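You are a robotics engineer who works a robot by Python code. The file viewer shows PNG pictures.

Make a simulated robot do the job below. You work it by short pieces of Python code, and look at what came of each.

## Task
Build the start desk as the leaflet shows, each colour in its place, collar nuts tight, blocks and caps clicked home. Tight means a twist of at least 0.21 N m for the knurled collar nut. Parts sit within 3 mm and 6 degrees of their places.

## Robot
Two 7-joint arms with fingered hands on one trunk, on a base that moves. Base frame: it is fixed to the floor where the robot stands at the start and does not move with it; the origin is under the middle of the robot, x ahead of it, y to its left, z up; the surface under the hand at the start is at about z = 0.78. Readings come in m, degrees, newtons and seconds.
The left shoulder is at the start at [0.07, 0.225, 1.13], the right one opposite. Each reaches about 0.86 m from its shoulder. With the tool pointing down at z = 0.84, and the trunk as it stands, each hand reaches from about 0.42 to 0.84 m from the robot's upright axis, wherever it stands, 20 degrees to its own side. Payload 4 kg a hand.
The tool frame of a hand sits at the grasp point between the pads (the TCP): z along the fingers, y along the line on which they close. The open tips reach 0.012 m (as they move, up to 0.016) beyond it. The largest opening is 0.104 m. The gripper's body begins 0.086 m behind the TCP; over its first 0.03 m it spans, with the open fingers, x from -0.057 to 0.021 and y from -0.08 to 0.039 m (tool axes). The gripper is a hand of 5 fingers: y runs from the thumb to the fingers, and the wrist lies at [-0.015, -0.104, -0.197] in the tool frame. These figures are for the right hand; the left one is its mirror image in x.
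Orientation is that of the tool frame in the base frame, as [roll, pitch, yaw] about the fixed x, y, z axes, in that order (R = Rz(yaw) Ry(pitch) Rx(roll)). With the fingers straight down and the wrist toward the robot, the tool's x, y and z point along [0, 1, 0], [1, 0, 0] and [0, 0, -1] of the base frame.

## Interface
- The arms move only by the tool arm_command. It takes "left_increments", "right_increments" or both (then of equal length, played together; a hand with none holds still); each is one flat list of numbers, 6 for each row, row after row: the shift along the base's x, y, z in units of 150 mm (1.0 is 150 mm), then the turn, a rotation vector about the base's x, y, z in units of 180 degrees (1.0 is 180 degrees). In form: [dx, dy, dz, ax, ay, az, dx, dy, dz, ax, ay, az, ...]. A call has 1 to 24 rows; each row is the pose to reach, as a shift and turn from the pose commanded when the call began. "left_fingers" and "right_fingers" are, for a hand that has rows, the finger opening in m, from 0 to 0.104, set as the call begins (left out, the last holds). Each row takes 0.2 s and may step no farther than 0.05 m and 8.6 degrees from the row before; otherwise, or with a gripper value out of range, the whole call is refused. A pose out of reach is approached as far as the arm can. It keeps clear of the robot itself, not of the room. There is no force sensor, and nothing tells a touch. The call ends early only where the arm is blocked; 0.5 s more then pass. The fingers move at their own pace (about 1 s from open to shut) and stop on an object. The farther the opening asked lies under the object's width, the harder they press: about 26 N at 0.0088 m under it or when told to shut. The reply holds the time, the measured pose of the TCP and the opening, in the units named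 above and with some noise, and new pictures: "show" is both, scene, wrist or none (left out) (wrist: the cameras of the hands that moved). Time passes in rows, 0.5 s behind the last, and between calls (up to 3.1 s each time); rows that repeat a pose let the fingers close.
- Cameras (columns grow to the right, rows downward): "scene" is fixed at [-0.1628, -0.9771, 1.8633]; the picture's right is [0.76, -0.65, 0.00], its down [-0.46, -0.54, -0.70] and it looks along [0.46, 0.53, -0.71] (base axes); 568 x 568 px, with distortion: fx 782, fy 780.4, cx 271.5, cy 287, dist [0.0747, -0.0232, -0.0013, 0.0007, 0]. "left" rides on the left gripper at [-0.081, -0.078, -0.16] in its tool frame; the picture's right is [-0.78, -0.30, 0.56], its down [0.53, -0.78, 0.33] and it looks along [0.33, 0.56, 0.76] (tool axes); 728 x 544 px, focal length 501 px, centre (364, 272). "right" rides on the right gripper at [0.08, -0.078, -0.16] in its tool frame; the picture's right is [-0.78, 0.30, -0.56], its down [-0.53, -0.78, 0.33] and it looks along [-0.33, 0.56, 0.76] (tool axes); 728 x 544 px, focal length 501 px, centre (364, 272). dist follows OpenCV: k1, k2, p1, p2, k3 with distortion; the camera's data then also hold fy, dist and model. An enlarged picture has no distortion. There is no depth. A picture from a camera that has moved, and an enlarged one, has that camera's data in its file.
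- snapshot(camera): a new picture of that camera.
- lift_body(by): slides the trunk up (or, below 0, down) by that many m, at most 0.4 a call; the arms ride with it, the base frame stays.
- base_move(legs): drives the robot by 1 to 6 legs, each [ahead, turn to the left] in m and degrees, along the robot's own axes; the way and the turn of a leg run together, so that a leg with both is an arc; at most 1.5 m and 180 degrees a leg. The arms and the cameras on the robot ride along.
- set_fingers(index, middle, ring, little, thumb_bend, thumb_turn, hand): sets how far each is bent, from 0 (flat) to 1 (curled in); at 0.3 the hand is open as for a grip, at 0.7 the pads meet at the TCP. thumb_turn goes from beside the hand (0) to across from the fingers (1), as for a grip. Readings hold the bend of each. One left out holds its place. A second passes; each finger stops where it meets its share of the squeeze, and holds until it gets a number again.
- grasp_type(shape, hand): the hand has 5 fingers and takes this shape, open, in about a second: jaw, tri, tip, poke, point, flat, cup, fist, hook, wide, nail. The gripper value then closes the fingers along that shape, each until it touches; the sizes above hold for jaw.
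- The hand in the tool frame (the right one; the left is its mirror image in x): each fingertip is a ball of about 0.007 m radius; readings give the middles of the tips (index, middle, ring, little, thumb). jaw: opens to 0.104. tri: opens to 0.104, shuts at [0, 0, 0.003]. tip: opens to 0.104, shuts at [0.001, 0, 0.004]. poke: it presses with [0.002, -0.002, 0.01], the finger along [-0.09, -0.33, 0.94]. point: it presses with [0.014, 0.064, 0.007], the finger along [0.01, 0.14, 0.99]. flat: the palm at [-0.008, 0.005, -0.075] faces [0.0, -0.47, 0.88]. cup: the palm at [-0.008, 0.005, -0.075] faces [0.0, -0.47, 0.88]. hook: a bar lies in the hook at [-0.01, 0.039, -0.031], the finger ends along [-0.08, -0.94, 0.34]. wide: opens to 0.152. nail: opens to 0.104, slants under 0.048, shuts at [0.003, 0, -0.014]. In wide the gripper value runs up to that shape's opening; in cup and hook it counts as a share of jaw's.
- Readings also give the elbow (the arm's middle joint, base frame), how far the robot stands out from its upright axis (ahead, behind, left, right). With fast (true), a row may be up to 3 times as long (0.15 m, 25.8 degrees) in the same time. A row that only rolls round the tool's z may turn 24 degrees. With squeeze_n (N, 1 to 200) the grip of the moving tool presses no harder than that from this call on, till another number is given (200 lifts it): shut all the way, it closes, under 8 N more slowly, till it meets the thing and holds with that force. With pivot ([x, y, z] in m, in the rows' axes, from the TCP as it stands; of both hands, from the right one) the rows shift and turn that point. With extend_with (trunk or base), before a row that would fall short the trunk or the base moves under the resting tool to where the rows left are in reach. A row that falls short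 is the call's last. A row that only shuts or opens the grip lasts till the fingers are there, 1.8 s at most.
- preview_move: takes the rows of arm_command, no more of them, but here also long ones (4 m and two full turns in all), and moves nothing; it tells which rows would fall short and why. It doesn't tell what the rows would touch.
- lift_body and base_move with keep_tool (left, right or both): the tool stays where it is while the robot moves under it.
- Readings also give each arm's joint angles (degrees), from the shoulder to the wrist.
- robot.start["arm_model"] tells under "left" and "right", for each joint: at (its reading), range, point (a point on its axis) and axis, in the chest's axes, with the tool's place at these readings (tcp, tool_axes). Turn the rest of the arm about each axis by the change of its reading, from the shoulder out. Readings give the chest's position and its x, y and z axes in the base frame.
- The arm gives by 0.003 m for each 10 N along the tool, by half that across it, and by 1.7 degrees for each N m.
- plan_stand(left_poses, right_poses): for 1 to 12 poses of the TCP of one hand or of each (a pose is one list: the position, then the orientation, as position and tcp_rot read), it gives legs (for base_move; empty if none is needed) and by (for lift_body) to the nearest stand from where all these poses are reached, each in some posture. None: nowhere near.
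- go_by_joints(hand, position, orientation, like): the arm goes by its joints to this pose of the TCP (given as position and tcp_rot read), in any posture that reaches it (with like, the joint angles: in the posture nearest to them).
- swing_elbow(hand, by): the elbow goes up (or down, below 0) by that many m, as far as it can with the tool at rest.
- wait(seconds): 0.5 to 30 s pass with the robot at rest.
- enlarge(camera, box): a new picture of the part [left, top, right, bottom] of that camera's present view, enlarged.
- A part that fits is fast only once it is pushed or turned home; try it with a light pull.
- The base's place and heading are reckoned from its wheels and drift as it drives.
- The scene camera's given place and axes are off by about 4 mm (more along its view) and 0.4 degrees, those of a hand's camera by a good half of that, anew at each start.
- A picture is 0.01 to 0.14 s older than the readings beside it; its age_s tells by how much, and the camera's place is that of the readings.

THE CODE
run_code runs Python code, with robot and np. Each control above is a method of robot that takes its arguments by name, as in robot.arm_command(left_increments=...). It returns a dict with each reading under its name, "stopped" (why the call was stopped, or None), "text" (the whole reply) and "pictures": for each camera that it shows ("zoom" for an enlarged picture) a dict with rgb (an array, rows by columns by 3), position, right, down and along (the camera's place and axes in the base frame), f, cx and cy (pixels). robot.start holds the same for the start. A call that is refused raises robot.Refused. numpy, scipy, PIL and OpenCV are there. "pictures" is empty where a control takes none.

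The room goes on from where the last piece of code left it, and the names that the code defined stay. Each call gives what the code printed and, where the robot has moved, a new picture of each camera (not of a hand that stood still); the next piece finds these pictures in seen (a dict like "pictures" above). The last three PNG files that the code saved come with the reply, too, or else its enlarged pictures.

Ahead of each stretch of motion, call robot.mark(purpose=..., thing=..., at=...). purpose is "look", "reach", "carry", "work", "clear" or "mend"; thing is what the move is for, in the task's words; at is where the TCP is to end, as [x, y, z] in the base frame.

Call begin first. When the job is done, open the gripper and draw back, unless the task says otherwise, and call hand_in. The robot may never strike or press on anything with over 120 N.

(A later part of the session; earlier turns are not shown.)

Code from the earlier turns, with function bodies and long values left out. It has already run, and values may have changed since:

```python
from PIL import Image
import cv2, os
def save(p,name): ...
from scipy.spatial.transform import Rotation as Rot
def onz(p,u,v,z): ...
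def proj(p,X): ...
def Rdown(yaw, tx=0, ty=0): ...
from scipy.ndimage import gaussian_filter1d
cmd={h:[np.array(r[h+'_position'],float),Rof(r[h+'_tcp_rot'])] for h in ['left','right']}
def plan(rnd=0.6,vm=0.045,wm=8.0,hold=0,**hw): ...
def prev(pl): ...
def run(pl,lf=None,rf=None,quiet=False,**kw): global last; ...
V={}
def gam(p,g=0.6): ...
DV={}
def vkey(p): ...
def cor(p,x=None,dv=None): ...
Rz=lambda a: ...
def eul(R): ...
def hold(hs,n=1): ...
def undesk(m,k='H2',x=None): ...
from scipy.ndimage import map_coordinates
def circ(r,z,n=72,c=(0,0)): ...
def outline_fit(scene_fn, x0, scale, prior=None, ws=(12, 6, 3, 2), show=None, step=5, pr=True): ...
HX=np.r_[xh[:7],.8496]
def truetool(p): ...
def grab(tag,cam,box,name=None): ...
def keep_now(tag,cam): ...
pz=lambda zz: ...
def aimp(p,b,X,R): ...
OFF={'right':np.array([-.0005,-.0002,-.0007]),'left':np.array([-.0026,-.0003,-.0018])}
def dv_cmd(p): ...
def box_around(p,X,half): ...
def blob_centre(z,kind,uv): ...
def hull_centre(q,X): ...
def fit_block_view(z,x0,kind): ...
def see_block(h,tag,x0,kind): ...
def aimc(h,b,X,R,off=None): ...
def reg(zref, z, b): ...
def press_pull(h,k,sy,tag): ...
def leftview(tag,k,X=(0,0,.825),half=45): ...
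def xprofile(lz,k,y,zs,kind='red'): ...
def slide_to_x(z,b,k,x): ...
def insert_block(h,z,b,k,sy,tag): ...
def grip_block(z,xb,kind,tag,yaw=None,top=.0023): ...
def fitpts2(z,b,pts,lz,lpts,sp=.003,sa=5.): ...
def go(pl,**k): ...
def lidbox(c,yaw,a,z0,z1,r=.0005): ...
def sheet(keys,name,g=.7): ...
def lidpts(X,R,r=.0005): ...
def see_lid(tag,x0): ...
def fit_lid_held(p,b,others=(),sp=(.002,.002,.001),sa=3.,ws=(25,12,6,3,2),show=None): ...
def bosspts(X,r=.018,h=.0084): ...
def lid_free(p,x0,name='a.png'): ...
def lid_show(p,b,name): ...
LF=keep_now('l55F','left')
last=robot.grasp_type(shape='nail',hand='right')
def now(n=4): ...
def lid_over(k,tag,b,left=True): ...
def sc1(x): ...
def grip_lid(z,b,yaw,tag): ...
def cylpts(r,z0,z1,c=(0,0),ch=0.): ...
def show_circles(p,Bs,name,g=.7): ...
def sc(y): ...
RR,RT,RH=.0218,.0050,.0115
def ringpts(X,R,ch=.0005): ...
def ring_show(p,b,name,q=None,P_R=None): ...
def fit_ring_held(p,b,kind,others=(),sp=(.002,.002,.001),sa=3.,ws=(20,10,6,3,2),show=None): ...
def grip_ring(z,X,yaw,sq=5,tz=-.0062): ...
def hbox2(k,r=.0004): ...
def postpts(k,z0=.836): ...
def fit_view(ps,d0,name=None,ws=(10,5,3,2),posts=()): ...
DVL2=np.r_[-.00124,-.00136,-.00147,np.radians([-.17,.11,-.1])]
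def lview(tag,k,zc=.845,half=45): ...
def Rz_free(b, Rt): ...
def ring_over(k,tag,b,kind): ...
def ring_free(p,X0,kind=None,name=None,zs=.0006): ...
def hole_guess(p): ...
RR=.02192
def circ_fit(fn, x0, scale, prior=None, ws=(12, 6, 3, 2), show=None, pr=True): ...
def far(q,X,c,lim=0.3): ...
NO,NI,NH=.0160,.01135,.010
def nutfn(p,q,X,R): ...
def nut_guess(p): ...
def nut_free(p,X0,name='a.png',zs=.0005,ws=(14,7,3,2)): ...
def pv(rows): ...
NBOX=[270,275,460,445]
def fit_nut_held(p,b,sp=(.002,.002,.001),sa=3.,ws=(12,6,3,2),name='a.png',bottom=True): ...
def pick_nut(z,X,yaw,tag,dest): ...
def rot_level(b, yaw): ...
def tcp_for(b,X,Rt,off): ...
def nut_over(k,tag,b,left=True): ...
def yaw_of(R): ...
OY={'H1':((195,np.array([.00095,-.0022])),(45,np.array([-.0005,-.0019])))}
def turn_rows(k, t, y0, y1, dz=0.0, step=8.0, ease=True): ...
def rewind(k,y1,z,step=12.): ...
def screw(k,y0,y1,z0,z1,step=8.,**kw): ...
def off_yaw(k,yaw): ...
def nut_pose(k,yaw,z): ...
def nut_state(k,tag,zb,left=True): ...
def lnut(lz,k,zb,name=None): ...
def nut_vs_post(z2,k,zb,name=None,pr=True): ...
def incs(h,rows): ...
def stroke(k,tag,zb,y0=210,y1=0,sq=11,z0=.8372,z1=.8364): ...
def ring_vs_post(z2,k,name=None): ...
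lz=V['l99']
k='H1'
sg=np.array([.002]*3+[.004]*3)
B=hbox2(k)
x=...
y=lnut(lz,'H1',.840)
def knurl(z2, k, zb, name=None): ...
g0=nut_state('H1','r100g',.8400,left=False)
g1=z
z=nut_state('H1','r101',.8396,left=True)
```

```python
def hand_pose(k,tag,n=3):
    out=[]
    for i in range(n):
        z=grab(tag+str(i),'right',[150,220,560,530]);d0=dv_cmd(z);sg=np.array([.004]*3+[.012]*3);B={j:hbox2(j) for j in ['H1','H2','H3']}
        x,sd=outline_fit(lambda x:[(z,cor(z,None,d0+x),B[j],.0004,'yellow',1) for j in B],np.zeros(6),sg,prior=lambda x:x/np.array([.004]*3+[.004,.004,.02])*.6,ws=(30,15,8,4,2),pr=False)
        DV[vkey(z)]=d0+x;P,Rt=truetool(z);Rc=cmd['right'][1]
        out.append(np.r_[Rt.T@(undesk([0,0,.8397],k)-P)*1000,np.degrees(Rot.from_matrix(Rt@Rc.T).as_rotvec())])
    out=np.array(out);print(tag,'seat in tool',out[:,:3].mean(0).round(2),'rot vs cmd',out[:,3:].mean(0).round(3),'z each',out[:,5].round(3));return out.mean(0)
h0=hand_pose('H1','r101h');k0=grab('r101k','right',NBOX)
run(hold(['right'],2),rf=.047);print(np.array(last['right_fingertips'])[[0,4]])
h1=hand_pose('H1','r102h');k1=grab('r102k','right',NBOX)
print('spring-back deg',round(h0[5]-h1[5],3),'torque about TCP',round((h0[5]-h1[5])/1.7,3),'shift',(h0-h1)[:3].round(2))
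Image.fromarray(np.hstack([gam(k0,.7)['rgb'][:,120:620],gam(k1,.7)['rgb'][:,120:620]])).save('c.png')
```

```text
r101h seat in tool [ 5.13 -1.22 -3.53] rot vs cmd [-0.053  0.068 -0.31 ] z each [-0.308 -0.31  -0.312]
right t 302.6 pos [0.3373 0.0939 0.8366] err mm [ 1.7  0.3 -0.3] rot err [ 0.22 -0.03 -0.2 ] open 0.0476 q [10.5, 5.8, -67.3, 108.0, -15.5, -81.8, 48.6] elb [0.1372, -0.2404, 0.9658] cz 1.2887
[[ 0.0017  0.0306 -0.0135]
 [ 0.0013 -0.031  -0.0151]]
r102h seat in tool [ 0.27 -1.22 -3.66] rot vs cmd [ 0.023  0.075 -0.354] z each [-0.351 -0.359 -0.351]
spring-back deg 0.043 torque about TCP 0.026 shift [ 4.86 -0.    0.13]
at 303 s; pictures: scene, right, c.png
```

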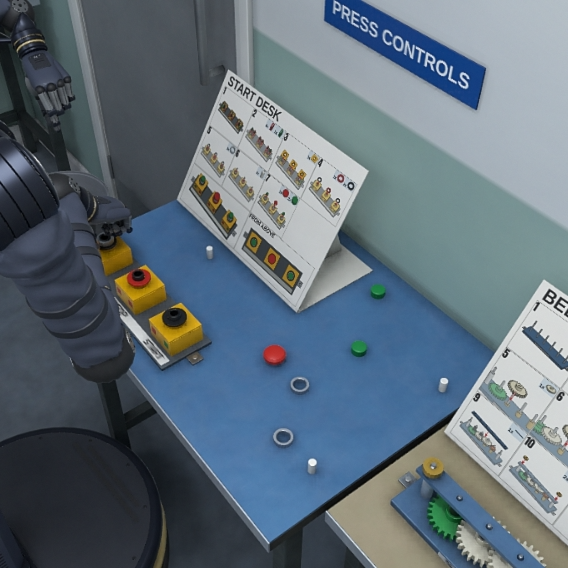

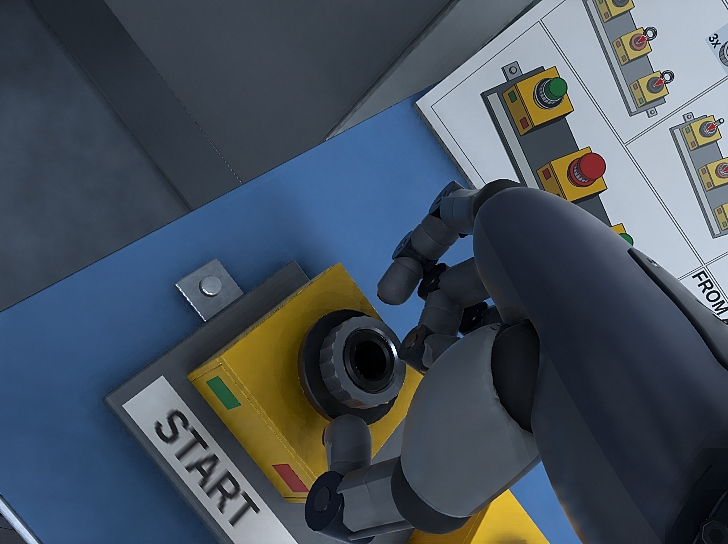

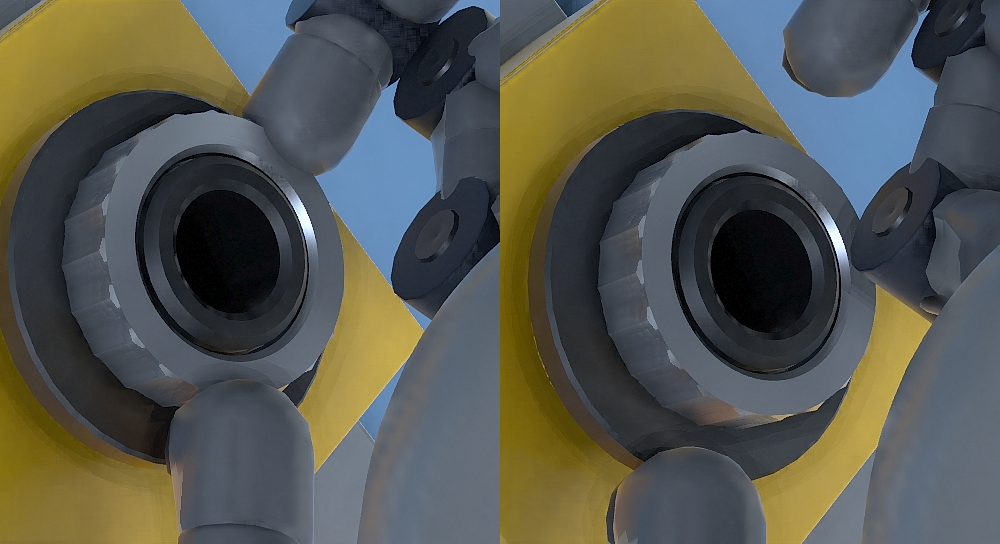

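```python
def knurl(z2,k,zb,name=None):
    d0=DV.get(vkey(z2))
    if d0 is None:d0=dv_cmd(z2)+np.r_[0.0005,-.002,0,0,0,0]
    X=undesk([0,0,zb],k);Q=undesk([0,0,HX[7]],k)
    # find the bore first: the darkest round spot
    g=cv2.GaussianBlur(z2['rgb'].astype(np.float32).mean(2),(0,0),25);g[:120]=255;g[400:]=255;g[:,:250]=255;g[:,480:]=255;v,u=np.unravel_index(np.argmin(g),g.shape)
    e=Q-onz(cor(z2,None,d0),u,v,Q[2]);d0=d0+np.r_[e,0,0,0]
    def fn(y):
        q=cor(z2,None,d0+np.r_[y,0,0,0]);B=circ(NI,NH-.0008)+X
        return [(z2,q,circ(NO,NH)+X,None,None,1),(z2,q,B,~far(q,B,X[:2],-.3),None,1),(z2,q,circ(.0071,0)+Q,None,None,1)]
    y,sd=circ_fit(lambda y:fn(y)[2:],[0,0,0],[1e-3]*3,prior=lambda y:y/np.array([.003,.003,.0003])*.6,ws=(20,10,5),pr=False)
    y,sd=circ_fit(fn,y,[1e-3]*3,prior=lambda y:y/np.array([.003,.003,.001])*.6,ws=(5,3,2),pr=False)
    q=cor(z2,None,d0+np.r_[y,0,0,0]);a0=np.degrees(np.arctan2(*(q['position']-X)[1::-1]));a=np.arange(-75,20,.25)+a0;im=cv2.GaussianBlur(z2['rgb'].astype(np.float32).mean(2),(0,0),.8);out=[]
    for r,zz_ in [(r,NH) for r in np.arange(.0150,.0166,.0001)]+[(.0166,zz_) for zz_ in np.arange(NH,-.001,-.0002)]:
        B=np.stack([r*np.cos(np.radians(a)),r*np.sin(np.radians(a)),np.full(len(a),zz_)],1)+X;uv=proj(q,B);out.append(map_coordinates(im,[uv[:,1],uv[:,0]],order=1))
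    out=np.array(out);pr_=out[11:19].mean(0);pr_=pr_-gaussian_filter1d(pr_,40);w=np.hanning(len(a))
    res={n:(pr_*w*np.exp(-1j*n*np.radians(a))).sum()/w.sum() for n in (16,18,20,22,24)}
    return res,out,a
ims=[]
for t_,zb in (('r100gz',.8405),('r100z',.8402),('r101k',.8399),('r102k',.8399)):
    res,out,a=knurl(V[t_],'H1',zb);print(t_,{n:(round(abs(v),1),round(-np.degrees(np.angle(v))/n%(360/n),2)) for n,v in res.items()});ims.append(out)
Image.fromarray(cv2.resize(np.clip(np.vstack(ims)*2.2,0,255).astype(np.uint8),None,fx=2,fy=2)).save('a.png')
```

```text
r100gz {16: (np.float64(3.6), np.float64(18.4)), 18: (np.float64(7.1), np.float64(12.2)), 20: (np.float64(9.3), np.float64(7.37)), 22: (np.float64(8.4), np.float64(3.51)), 24: (np.float64(5.3), np.float64(0.47))}
r100z {16: (np.float64(3.5), np.float64(8.31)), 18: (np.float64(7.9), np.float64(12.62)), 20: (np.float64(10.9), np.float64(15.84)), 22: (np.float64(10.4), np.float64(2.13)), 24: (np.float64(7.1), np.float64(5.84))}
r101k {16: (np.float64(4.1), np.float64(6.8)), 18: (np.float64(8.1), np.float64(0.27)), 20: (np.float64(10.5), np.float64(13.17)), 22: (np.float64(9.5), np.float64(7.4)), 24: (np.float64(5.7), np.float64(2.68))}
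r102k {16: (np.float64(3.9), np.float64(7.73)), 18: (np.float64(8.2), np.float64(1.09)), 20: (np.float64(10.8), np.float64(13.82)), 22: (np.float64(9.9), np.float64(7.89)), 24: (np.float64(6.1), np.float64(3.0))}
at 303 s; pictures: a.png
```

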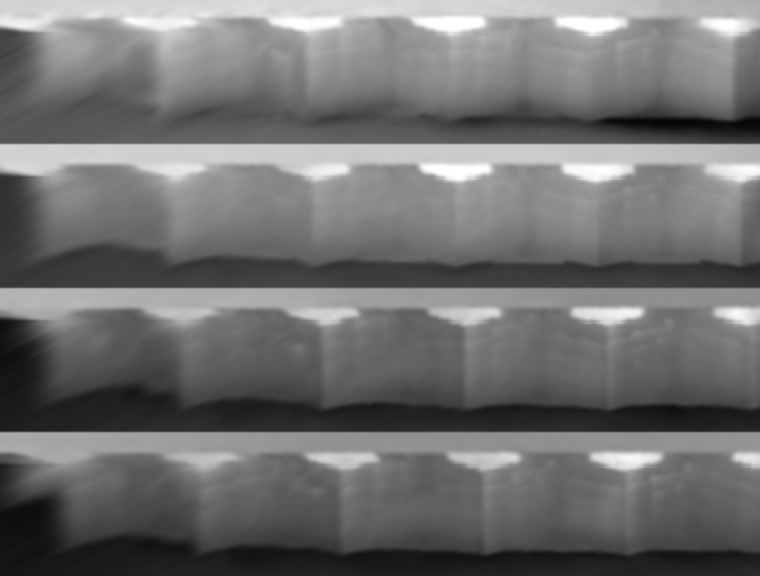

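```python
def kphase(z2,k,zb=.8399):
    res,out,a=knurl(z2,k,zb);v=res[20];return round(float(-np.degrees(np.angle(v))/20%18),2),round(float(abs(v)),1)
run(hold(['right'],1),rf=0.,squeeze_n=200,quiet=True);print(np.array(last['right_fingertips'])[[0,4]],last['right_opening'])
k2=grab('r103k','right',NBOX);print(kphase(k2,'H1'));h2=hand_pose('H1','r103h',1)
c,R=cmd['right'];t=np.array([.0003,-.0012,0]);C=c+R@t
run({'right':[(C-Rz(-a)@R@t,Rz(-a)@R) for a in (3,8,13,18,20)]});print(np.array(last['right_fingertips'])[[0,4]])
k3=grab('r104k','right',NBOX);print(kphase(k3,'H1'));h3=hand_pose('H1','r104h',2)
Image.fromarray(np.hstack([gam(k2,.7)['rgb'][:,120:620],gam(k3,.7)['rgb'][:,120:620]])).save('c.png')
```

```text
[[ 0.0048  0.0188 -0.0132]
 [ 0.0035 -0.0224 -0.0147]] 0.0258
(14.63, 10.9)
r103h seat in tool [ 2.37 -0.85 -3.25] rot vs cmd [-0.076  0.061 -0.585] z each [-0.585]
right t 305.8 pos [0.3349 0.0961 0.8389] err mm [-0.7  2.9  2. ] rot err [-0.   0.2  1. ] open 0.0242 q [6.4, -1.1, -66.1, 103.7, -27.7, -90.6, 61.3] elb [0.1146, -0.1994, 0.9627] cz 1.2893
[[ 0.0039  0.0205 -0.0128]
 [-0.0039 -0.022  -0.0136]]
(6.08, 7.6)
r104h seat in tool [-2.14 -0.32 -2.39] rot vs cmd [-0.017  0.207  0.95 ] z each [0.95 0.95]
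at 306 s; pictures: scene, right, c.png
```

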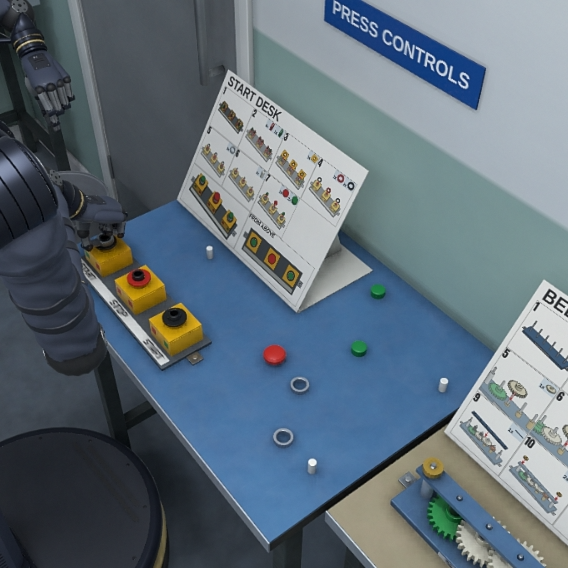

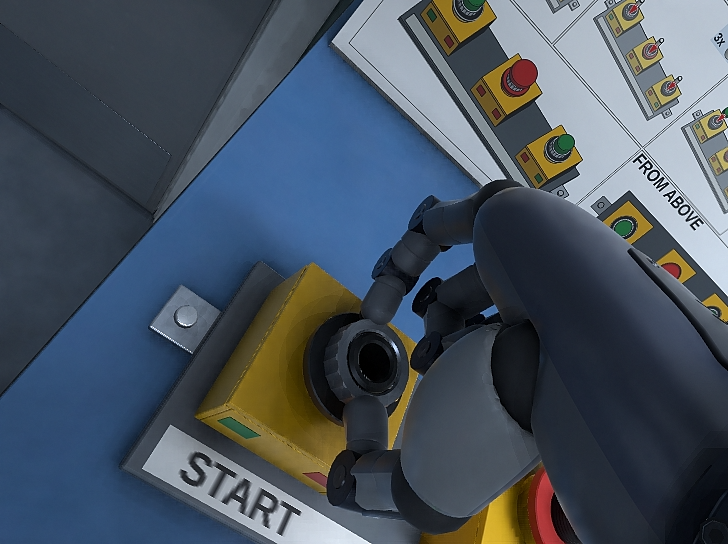

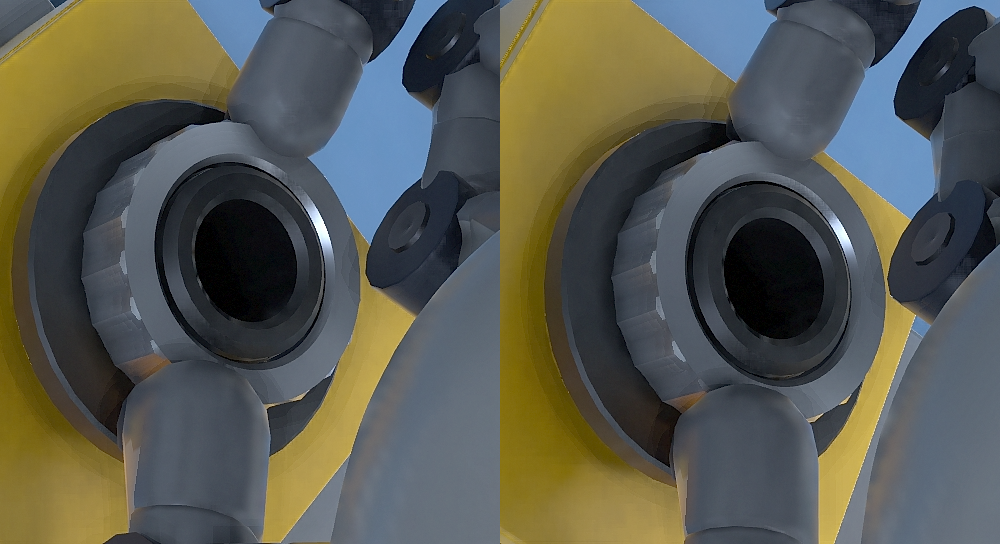

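```python
robot.mark(purpose='clear',thing='collar nut',at=[0.335,0.093,0.865])
run(hold(['right'],2),rf=.047);print(np.array(last['right_fingertips'])[[0,4]])
h4=hand_pose('H1','r105h',2);k4=grab('r105k','right',NBOX);print(kphase(k4,'H1'))
print('spring-back deg',round(h3[5]-h4[5],3),'torque',round((h3[5]-h4[5])/1.7,3),'shift',(h3-h4)[:3].round(2))
save(gam(k4,.7),'a.png');save(gam(grab('l105','left',box_around(LF,undesk([0,0,.835],'H1'),55)),.55),'b.png')
```

```text
right t 307.5 pos [0.3362 0.0932 0.8367] err mm [ 0.6  0.  -0.2] rot err [-0.1  0.2 -0.1] open 0.0472 q [6.3, -1.2, -66.0, 103.4, -28.2, -91.0, 61.9] elb [0.1163, -0.2002, 0.9628] cz 1.2894
[[ 0.0012  0.0307 -0.0131]
 [-0.0004 -0.0309 -0.0143]]
r105h seat in tool [ 0.42 -1.05 -3.56] rot vs cmd [-0.207  0.229  0.021] z each [0.019 0.023]
(6.94, 5.8)
spring-back deg 0.929 torque 0.546 shift [-2.56  0.74  1.16]
at 308 s; pictures: scene, right, a.png, b.png
```

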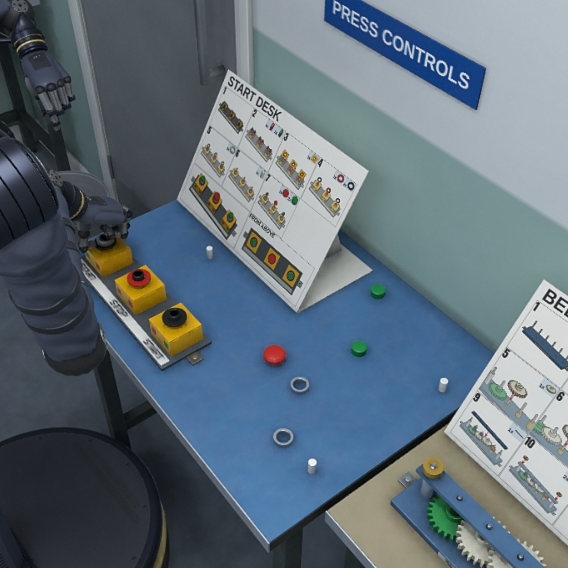

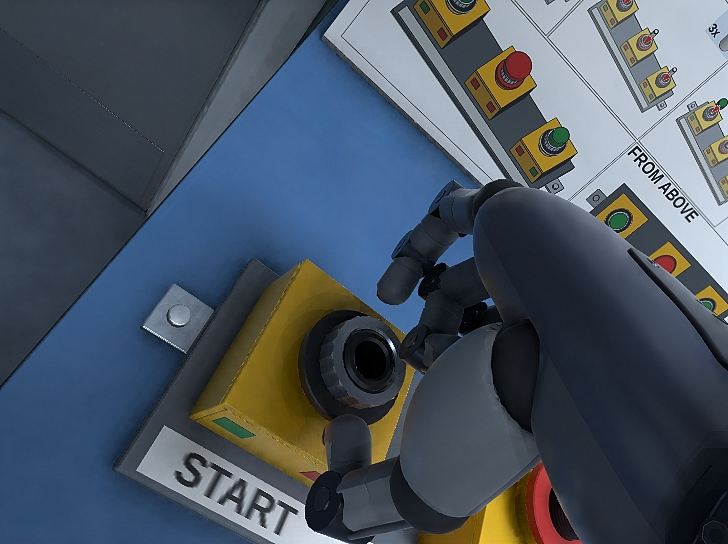

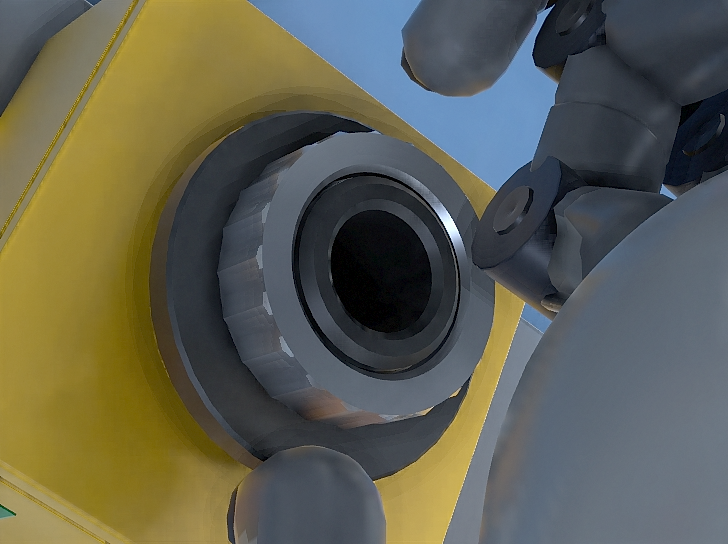

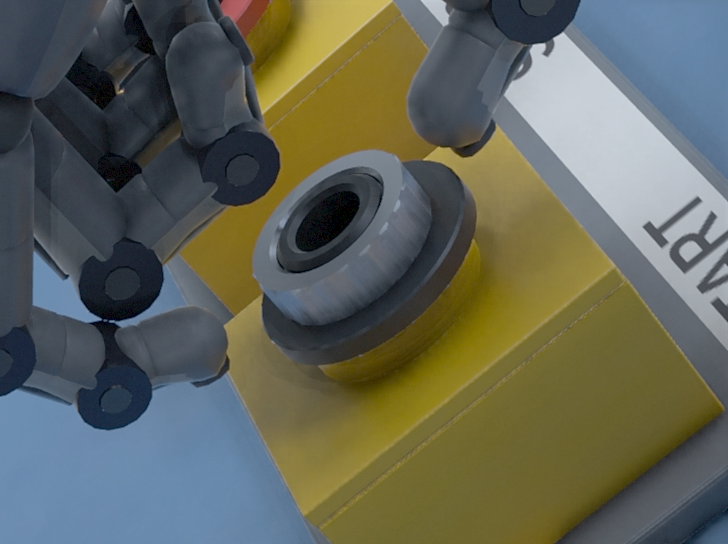

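```python
c,R=cmd['right']
Rt=Rdown(30);XN=np.array([.411,-.3835,.780]);ph=np.r_[XN[:2],.798]-OFF['right']
pl=plan(right=[(c+[0,0,.028],Rdown(2),.03),(np.array([.35,.02,.872]),Rdown(12)),(np.array([.385,-.2,.872]),Rdown(25)),(np.array([.408,-.365,.855]),Rt),(ph+[0,0,.025],Rt,.03),(ph,Rt,.02)],rnd=.5)
for r in pl['right']:print(r[0].round(3),end=' ')
robot.mark(purpose='reach',thing='collar nut',at=[0.411,-0.384,0.774])
go(pl);print(np.array(last['right_fingertips'])[[0,4]])
zz=grab('r106','right',[240,280,430,450]);DV[vkey(zz)]=dv_cmd(zz);X=nut_free(zz,nut_guess(zz))
p=grab('r106cap','right',box_around(zz if False else keep_now('r106F','right'),[.42,-.31,.79],65));DV[vkey(p)]=dv_cmd(p);save(gam(p,.7),'b.png')
```

```text
[0.336 0.091 0.852] [0.341 0.068 0.866] [0.349 0.026 0.871] [ 0.356 -0.017  0.872] [ 0.363 -0.061  0.872] [ 0.37  -0.105  0.872] [ 0.377 -0.148  0.872] [ 0.384 -0.192  0.871] [ 0.39  -0.236  0.868] [ 0.396 -0.279  0.864] [ 0.402 -0.323  0.859] [ 0.407 -0.36   0.85 ] [ 0.411 -0.378  0.83 ] [ 0.411 -0.383  0.809] [ 0.412 -0.383  0.799] right t 310.9 pos [ 0.412  -0.3828  0.7993] err mm [0.5 0.5 0.6] rot err [-0.17 -0.1  -0.3 ] open 0.0472 q [9.2, 73.9, -50.9, 98.2, 71.8, -17.2, -11.4] elb [0.0972, -0.5355, 1.186] cz 1.2887
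[[ 0.0012  0.0307 -0.0131]
 [-0.0004 -0.0309 -0.0143]]
edges 125 median |res| px 1.43
nut [ 0.4105 -0.3819  0.7794] [0.22 0.08 0.37] in tool [ 1.68  0.38 18.62]
at 311 s; pictures: scene, right, a.png, b.png
```

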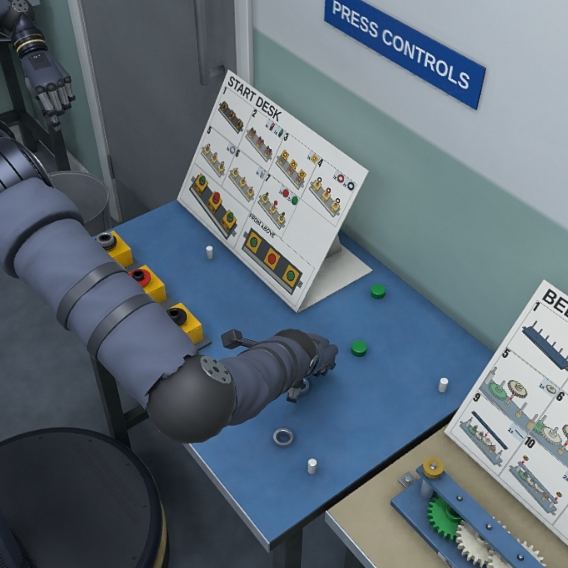

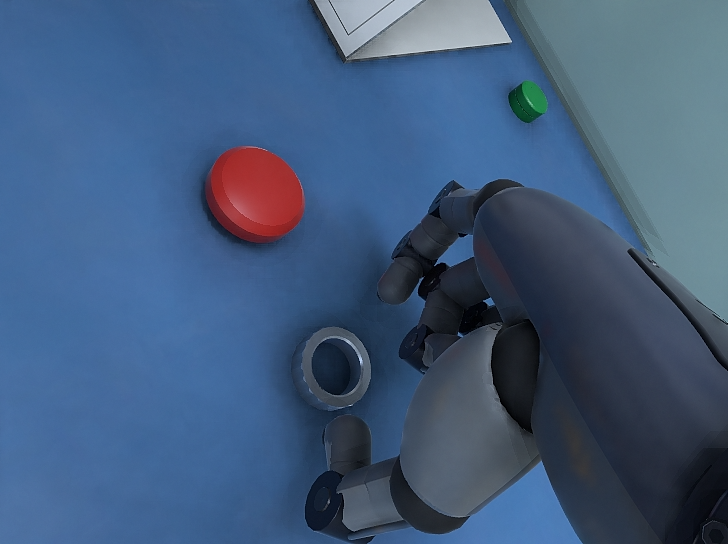

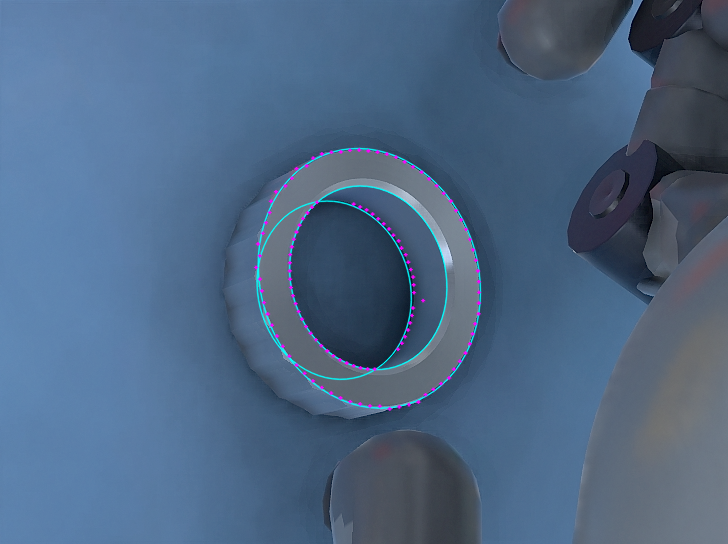

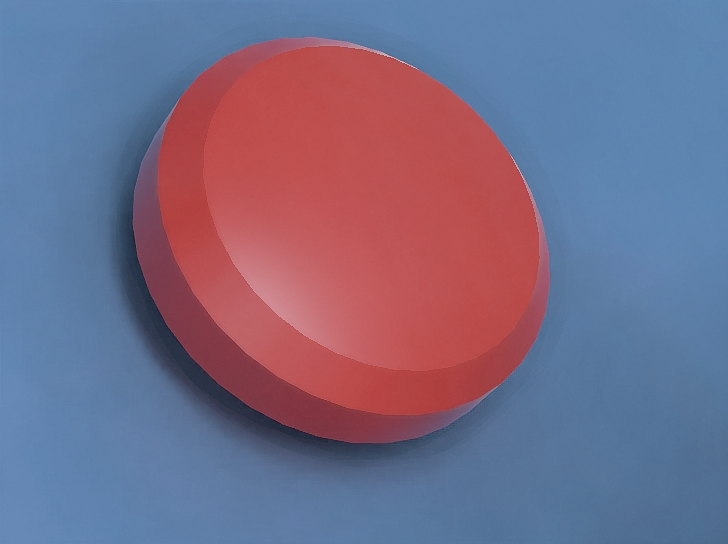

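```python
zz,bn=pick_nut(zz,np.array([.4103,-.3819,.7796]),30,'r107','H2')
OY['H2']=((195,np.array([.0012,-.0022,.0006])),(10,np.array([-.0005,-.0008,-.0003])))
Ra=rot_level(bn,220);pa=tcp_for(bn,undesk([0,0,.856],'H2'),Ra,off_yaw('H2',220));print(pa,eul(Ra))
c,R=cmd['right']
pl=plan(right=[(c+[0,.003,.045],Rdown(42)),(np.array([.395,-.29,.872]),Rdown(80)),(np.array([.36,-.16,.874]),Rdown(150)),(pa+[.003,-.01,.016],rot_level(bn,212)),(pa+[0,0,.008],Ra,.02),(pa,Ra,.012)],rnd=.6,vm=.04,wm=8.4)
prev(pl)
```

```text
[[ 0.0012  0.0307 -0.0131]
 [-0.0004 -0.0309 -0.0143]]
right t 313.8 pos [ 0.4115 -0.3823  0.7749] err mm [-0.3  0.7  0.4] rot err [-0.13 -0.06  0.14] open 0.0263 q [10.0, 70.5, -52.4, 93.7, 75.1, -16.3, -17.2] elb [0.1051, -0.5293, 1.1703] cz 1.2887
[[ 0.002   0.0196 -0.013 ]
 [ 0.0017 -0.0234 -0.0152]]
right t 314.8 pos [ 0.4118 -0.3827  0.7977] err mm [0.  0.3 1.2] rot err [-0.13 -0.06  0.14] open 0.0258 q [9.5, 73.5, -51.1, 97.6, 73.0, -17.3, -13.2] elb [0.1025, -0.5394, 1.1831] cz 1.2886
[[ 0.0023  0.0197 -0.0134]
 [ 0.0017 -0.0234 -0.0152]]
edges 114 median |res| px 0.66
nut shift mm [-0.51  0.53  1.3 ] [ 0.38 -2.64] +- [0.22 0.2  0.37] [0.41 0.25] at [ 1.09  0.33 -3.2 ] tilt in world [ 0.3 -2.6]
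[ 0.3243 -0.0288  0.8522] [-177.5   -1.   -50. ]
25 rows: every row is in reach
right fingertips at the last pose, as now bent (base frame): [[0.31, -0.043, 0.866], [0.319, -0.022, 0.911], [0.31, -0.008, 0.917], [0.302, 0.002, 0.923], [0.343, -0.016, 0.868]]
at 315 s; pictures: scene, right, a.png
```

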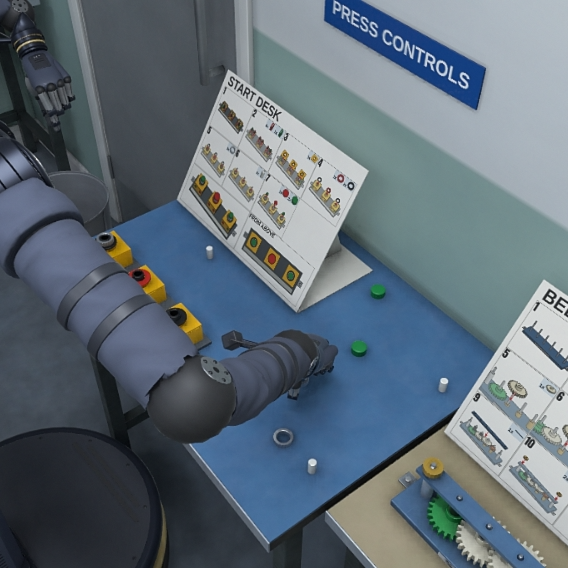

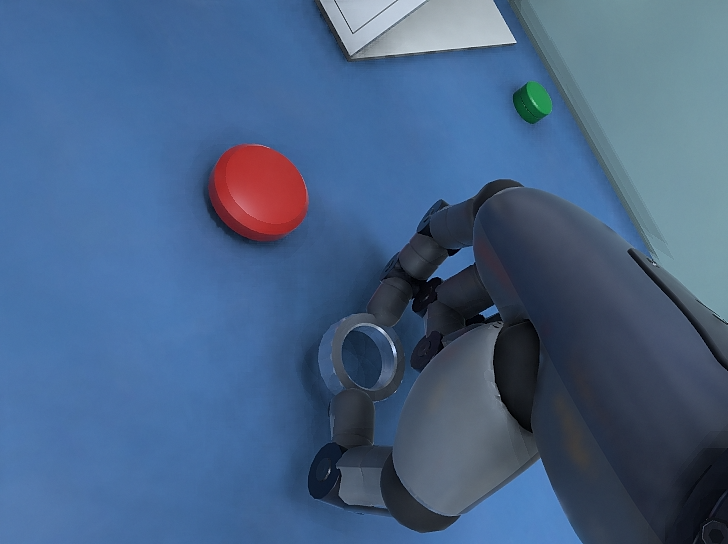

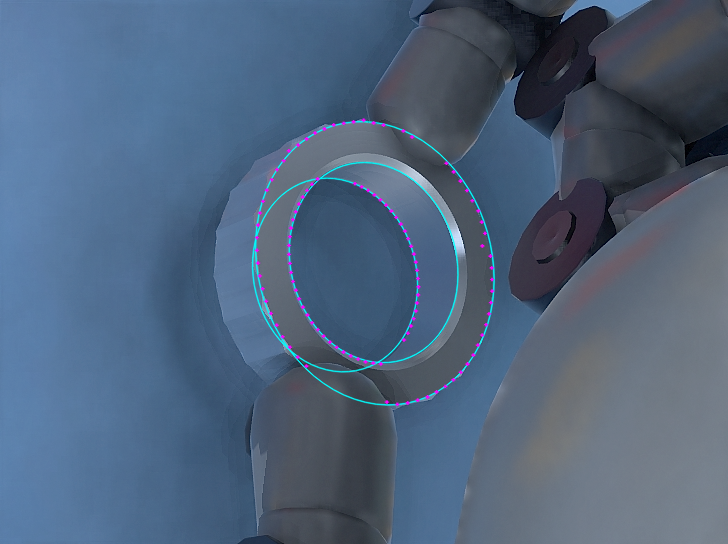

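```python
p=V['r106'];P,Rt=truetool(p);_=fit_nut_held(p,(Rt.T@(X-P),Rt.T),name='b.png')
p=V['r89'];P,Rt=truetool(p);_=fit_nut_held(p,(Rt.T@(np.array([.439,-.1761,.7794])-P),Rt.T),name='b.png')
for tag in ('r106','r89'):
    p=V[tag];q=cor(p);X0=X if tag=='r106' else np.array([.439,-.1761,.7794])
    def fn(x):
        c=x[:2];A=circ(x[2],.7794+NH,c=c);B=circ(x[4],.7794+NH-.0008,c=c);C=circ(x[4],.7794+x[3],c=c)
        return [(p,q,A,None,None,1),(p,q,B,~far(q,B,c,-.3),None,1),(p,q,C,far(q,C,c,.5),None,1)]
    x,sd=circ_fit(fn,[X0[0],X0[1],.016,.001,.0114],[1e-3]*5,ws=(8,5,3,2),show={'a.png':p});print(tag,(x*1000).round(2))
```

```text
edges 125 median |res| px 0.75
nut shift mm [-1.02  0.86  1.71] [-1.04 -0.96] +- [0.24 0.27 0.48] [0.38 0.41] at [ 0.65  1.24 20.34] tilt in world [-1. -1.]
edges 125 median |res| px 0.74
nut shift mm [-0.82  0.79  1.22] [ 0.05 -1.63] +- [0.23 0.24 0.48] [0.41 0.29] at [ 1.48  1.43 19.81] tilt in world [ 0.1 -1.6]
edges 125 median |res| px 0.09
r106 [ 410.47 -381.87   15.8     1.4    11.35]
edges 125 median |res| px 0.12
r89 [ 439.03 -176.12   15.88    1.39   11.4 ]
at 315 s; pictures: b.png, a.png
```

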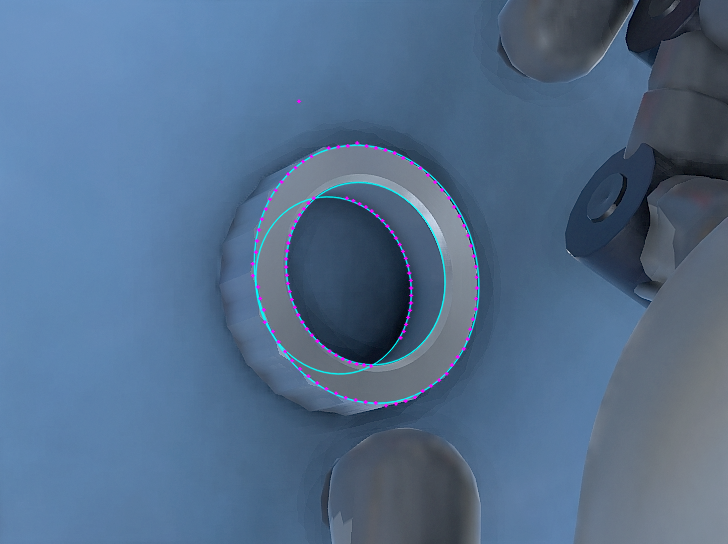

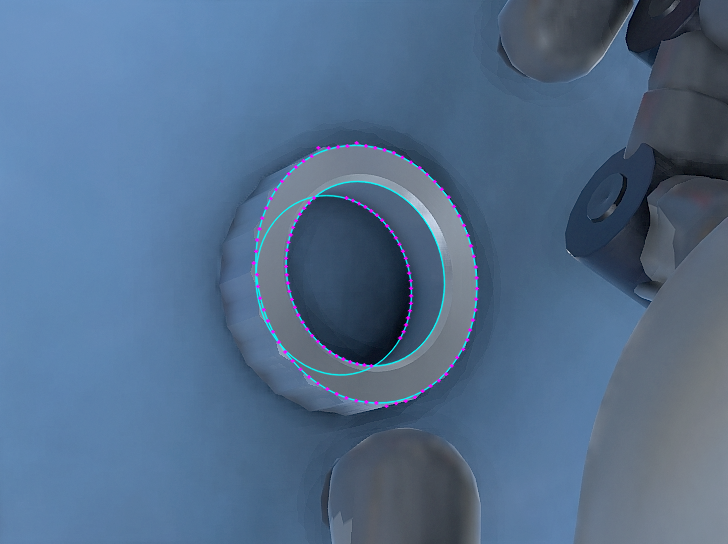

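```python
NO,NI=.01585,.01138
def nutfn(p,q,X,R):
    c=X[:2];A=circ(NO,NH)@R.T+X;B=circ(NI,NH-.0008)@R.T+X;C=circ(NI,.0014)@R.T+X
    return [(p,q,A,None,None,1),(p,q,B,~far(q,B,c,-.3),None,1),(p,q,C,far(q,C,c,.5),None,1)]
def nut_vs_post(z2,k,zb,name=None,pr=True):
    d0=DV.get(vkey(z2))
    if d0 is None:d0=dv_cmd(z2)+np.r_[0.0005,-.002,0,0,0,0]
    Q=undesk([0,0,HX[7]],k)
    g=cv2.GaussianBlur(z2['rgb'].astype(np.float32).mean(2),(0,0),25);g[:120]=255;g[400:]=255;g[:,:250]=255;g[:,480:]=255;v,u=np.unravel_index(np.argmin(g),g.shape)
    d0=d0+np.r_[Q-onz(cor(z2,None,d0),u,v,Q[2]),0,0,0]
    def fn(y):
        q=cor(z2,None,d0+np.r_[y[:3],0,0,0]);X=undesk([0,0,y[3]],k);c=X[:2];B=circ(NI,NH-.0008)+X;PB=circ(.0071,0)+Q
        return [(z2,q,circ(NO,NH)+X,None,None,1),(z2,q,B,~far(q,B,c,-.3),None,1),(z2,q,PB,None,None,1)]
    y,sd=circ_fit(lambda y:fn(np.r_[y,zb])[2:],[0,0,0],[1e-3]*3,prior=lambda y:y/np.array([.003,.003,.0003])*.6,ws=(20,10,5),pr=False)
    y,sd=circ_fit(fn,np.r_[y,zb],[1e-3]*4,prior=lambda y:y[:3]/np.array([.003,.003,.0006])*.6,ws=(5,3,2),show={name:z2} if name else None,pr=False)
    if pr:print('nut bottom by post top',round(y[3]*1000,2))
    return y[3]
for t_,zb in (('r92z',.8447),('r94z',.8439),('r96z',.8431),('r97z',.8422),('r98z',.8414),('r99z',.8405),('r100z',.8401),('r101k',.8399),('r102k',.8399),('r105k',.8399)):print(t_,end=' ');nut_vs_post(V[t_],'H1',zb)
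bn=fit_nut_held(zz,(np.array([.0016,-.0002,-.0045]),Rdown(30).T))
Ra=rot_level(bn,220);pa=tcp_for(bn,undesk([0,0,.856],'H2'),Ra,off_yaw('H2',220));print(pa,eul(Ra))
pl=plan(right=[(c+[0,.003,.045],Rdown(42)),(np.array([.395,-.29,.872]),Rdown(80)),(np.array([.36,-.16,.874]),Rdown(150)),(pa+[.003,-.01,.016],rot_level(bn,212)),(pa+[0,0,.008],Ra,.02),(pa,Ra,.012)],rnd=.5,vm=.04,wm=8.5)
print(len(pl['right']));go(pl)
zz,bn=nut_over('H2','r108',bn)
```

```text
r92z nut bottom by post top 844.82
r94z nut bottom by post top 844.01
r96z nut bottom by post top 843.21
r97z nut bottom by post top 842.36
r98z nut bottom by post top 841.51
r99z nut bottom by post top 840.66
r100z nut bottom by post top 840.27
r101k nut bottom by post top 840.1
r102k nut bottom by post top 840.22
r105k nut bottom by post top 840.19
edges 115 median |res| px 0.09
nut shift mm [ 0.34 -0.42  0.02] [ 0.31 -1.07] +- [0.18 0.17 0.31] [0.24 0.2 ] at [ 1.94 -0.62 -4.48] tilt in world [ 0.2 -1. ]
[ 0.3229 -0.0287  0.8509] [-178.9   -0.3  -50. ]
25
right t 320.8 pos [ 0.3246 -0.0289  0.852 ] err mm [ 1.7 -0.2  1.1] rot err [0.06 0.03 0.  ] open 0.026 q [61.4, 7.9, -99.7, 89.2, 87.2, -102.4, -133.0] elb [0.3574, -0.2503, 1.1301] cz 1.2887
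edges 114 median |res| px 0.15
nut shift mm [-0.51  0.09  0.08] [-0.05  0.01] +- [0.16 0.15 0.27] [0.24 0.19] at [ 1.43 -0.53 -4.4 ] tilt in world [-0.1 -0.1]
edges 178 median |res| px 0.36
view mm [ 2.45 -2.11  0.63] [ 0.06 -0.04 -0.32] +- [0.24 0.12 0.22]
right cam: nut in desk [  0.18  -0.24 855.25] [  -0.1   -0.  -166.5]
edges 339 median |res| px 0.33
view mm [ 0.94 -0.73  0.41] [0.07 0.01 0.  ] +- [0.33 0.32 0.49]
at 321 s; pictures: scene, right, c.png, a.png, b.png
```

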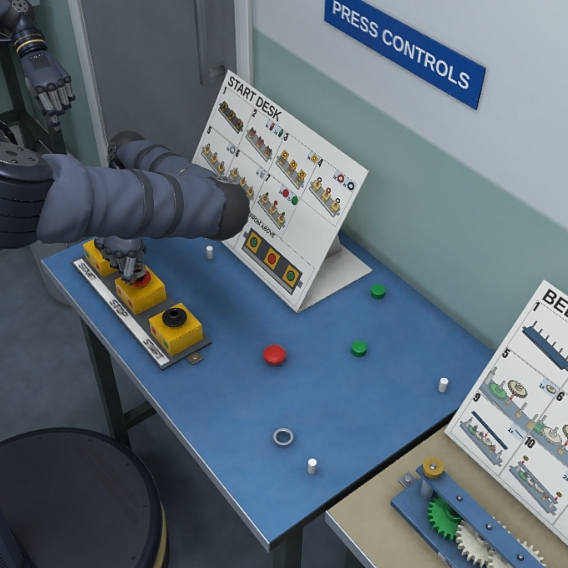

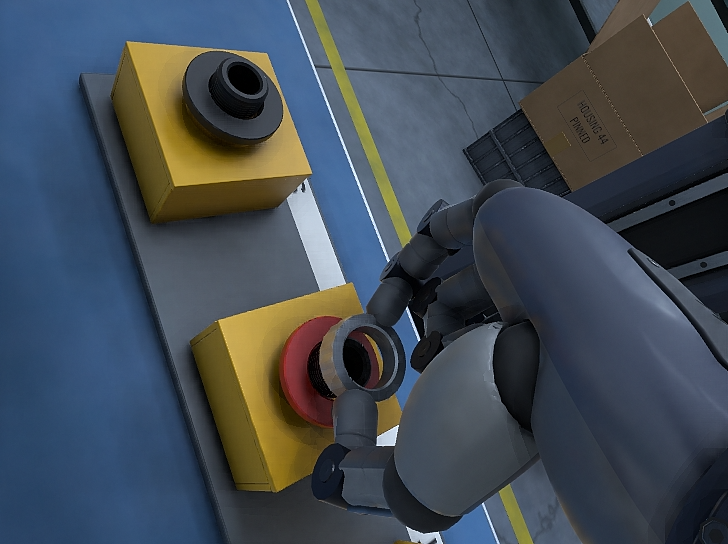

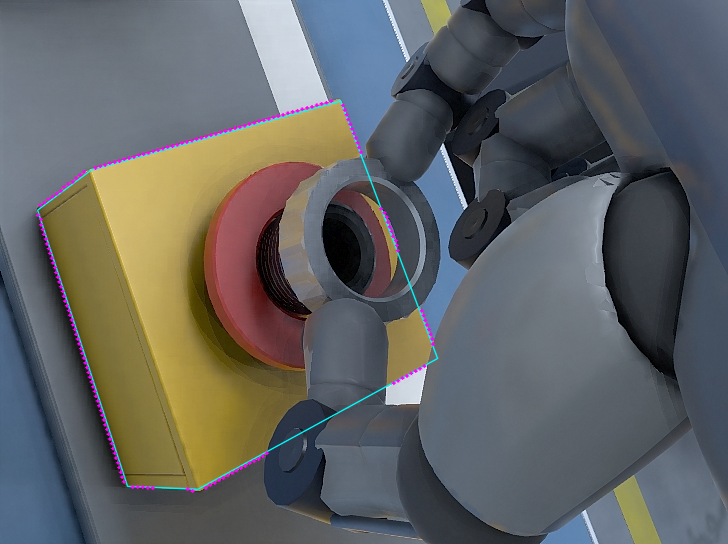

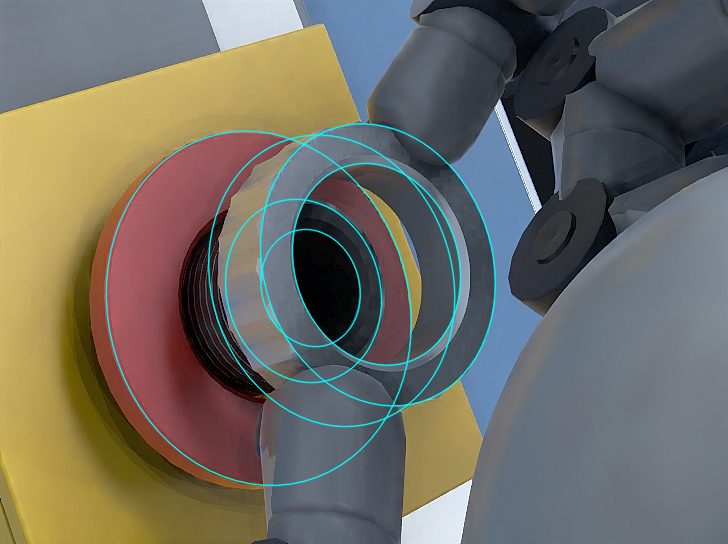

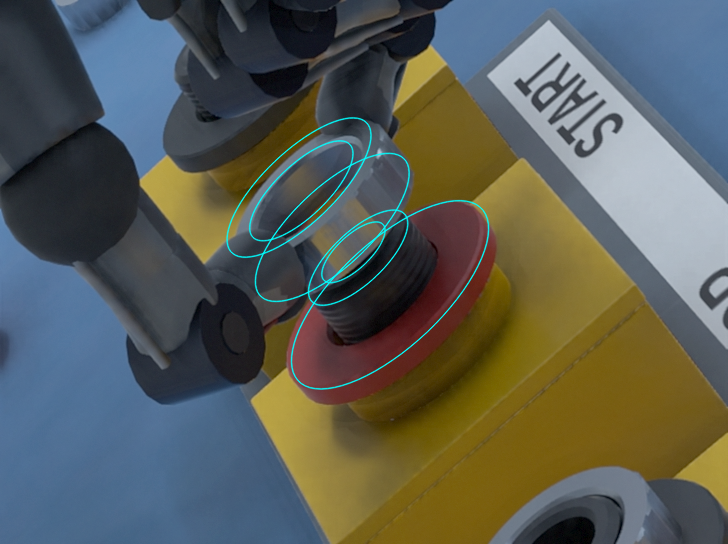

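```python
def set_and_turn(k,z,b,tag,corr=(0,0,0),y1=-18):
    P,Rt=truetool(z);d=DV[vkey(z)]-dv_cmd(z);oy=OFF['right']+d[:3];print('offset here',oy*1000)
    pa,Ra=aimp(z,b,undesk(np.array([0,0,.8428])+corr,k),Rz_free(b,Rt))
    go(plan(right=[(pa+[0,0,.009],Ra,.0035),(pa,Ra,.003)],rnd=.3));print(np.array(last['right_fingertips'])[[0,4]])
    g0=grab(tag+'g','right',NBOX);DV[vkey(g0)]=dv_cmd(g0)+d;zb=nut_vs_post(g0,k,.8448,'a.png')
    assert abs(zb-.8448)<.0006,'not at the start of the thread'
    robot.mark(purpose='work',thing='collar nut',at=[float(v) for v in undesk([0,0,.836],k).round(3)])
    y0=yaw_of(cmd['right'][1])%360
    go({'right':turn_rows(k,b[0],y0,y1,dz=-.0004,step=10.5)},fast=True);print(np.array(last['right_fingertips'])[[0,4]])
    z=nut_state(k,tag,.8432,left=False);zb=nut_vs_post(z,k,.8438,'a.png')
    Image.fromarray(np.hstack([gam(g0,.7)['rgb'][:,120:620],gam(z,.7)['rgb'][:,120:620]])).save('b.png');return zb
OY['H2']=((220,np.array([.0016,-.0023,-.0002])),(10,np.array([-.0005,-.0008,-.0003])))
zb=set_and_turn('H2',zz,bn,'r109',corr=np.array([.0003,0,.0005]))
```

```text
offset here [ 1.952  -2.3112 -0.0742]
right t 322.0 pos [ 0.3241 -0.0285  0.8411] err mm [1.  0.  2.2] rot err [0.19 0.07 0.  ] open 0.0262 q [60.6, 7.5, -100.2, 87.7, 86.2, -101.7, -133.9] elb [0.3541, -0.2462, 1.1229] cz 1.2891
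[[ 0.0015  0.0194 -0.0148]
 [ 0.0016 -0.0219 -0.0148]]
nut bottom by post top 844.73
right t 327.2 pos [ 0.3264 -0.0319  0.8408] err mm [0.6 0.6 2.2] rot err [0.13 0.03 0.11] open 0.0261 q [-1.6, 11.8, -57.5, 118.9, -30.0, -97.2, 69.9] elb [0.0709, -0.274, 0.962] cz 1.2901
[[ 0.0015  0.0194 -0.0148]
 [ 0.0003 -0.0213 -0.0151]]
edges 156 median |res| px 0.19
view mm [0.13 0.07 2.33] [ 0.1  -0.06  0.05] +- [0.18 0.19 0.21]
edges 90 median |res| px 0.33
nut bottom [ -0.34   0.67 844.35] in tool [ 1.75 -0.4  -4.04] hand yaw true -17.99 cmd -18.0
nut bottom by post top 843.77
at 327 s; pictures: scene, right, a.png, b.png
```

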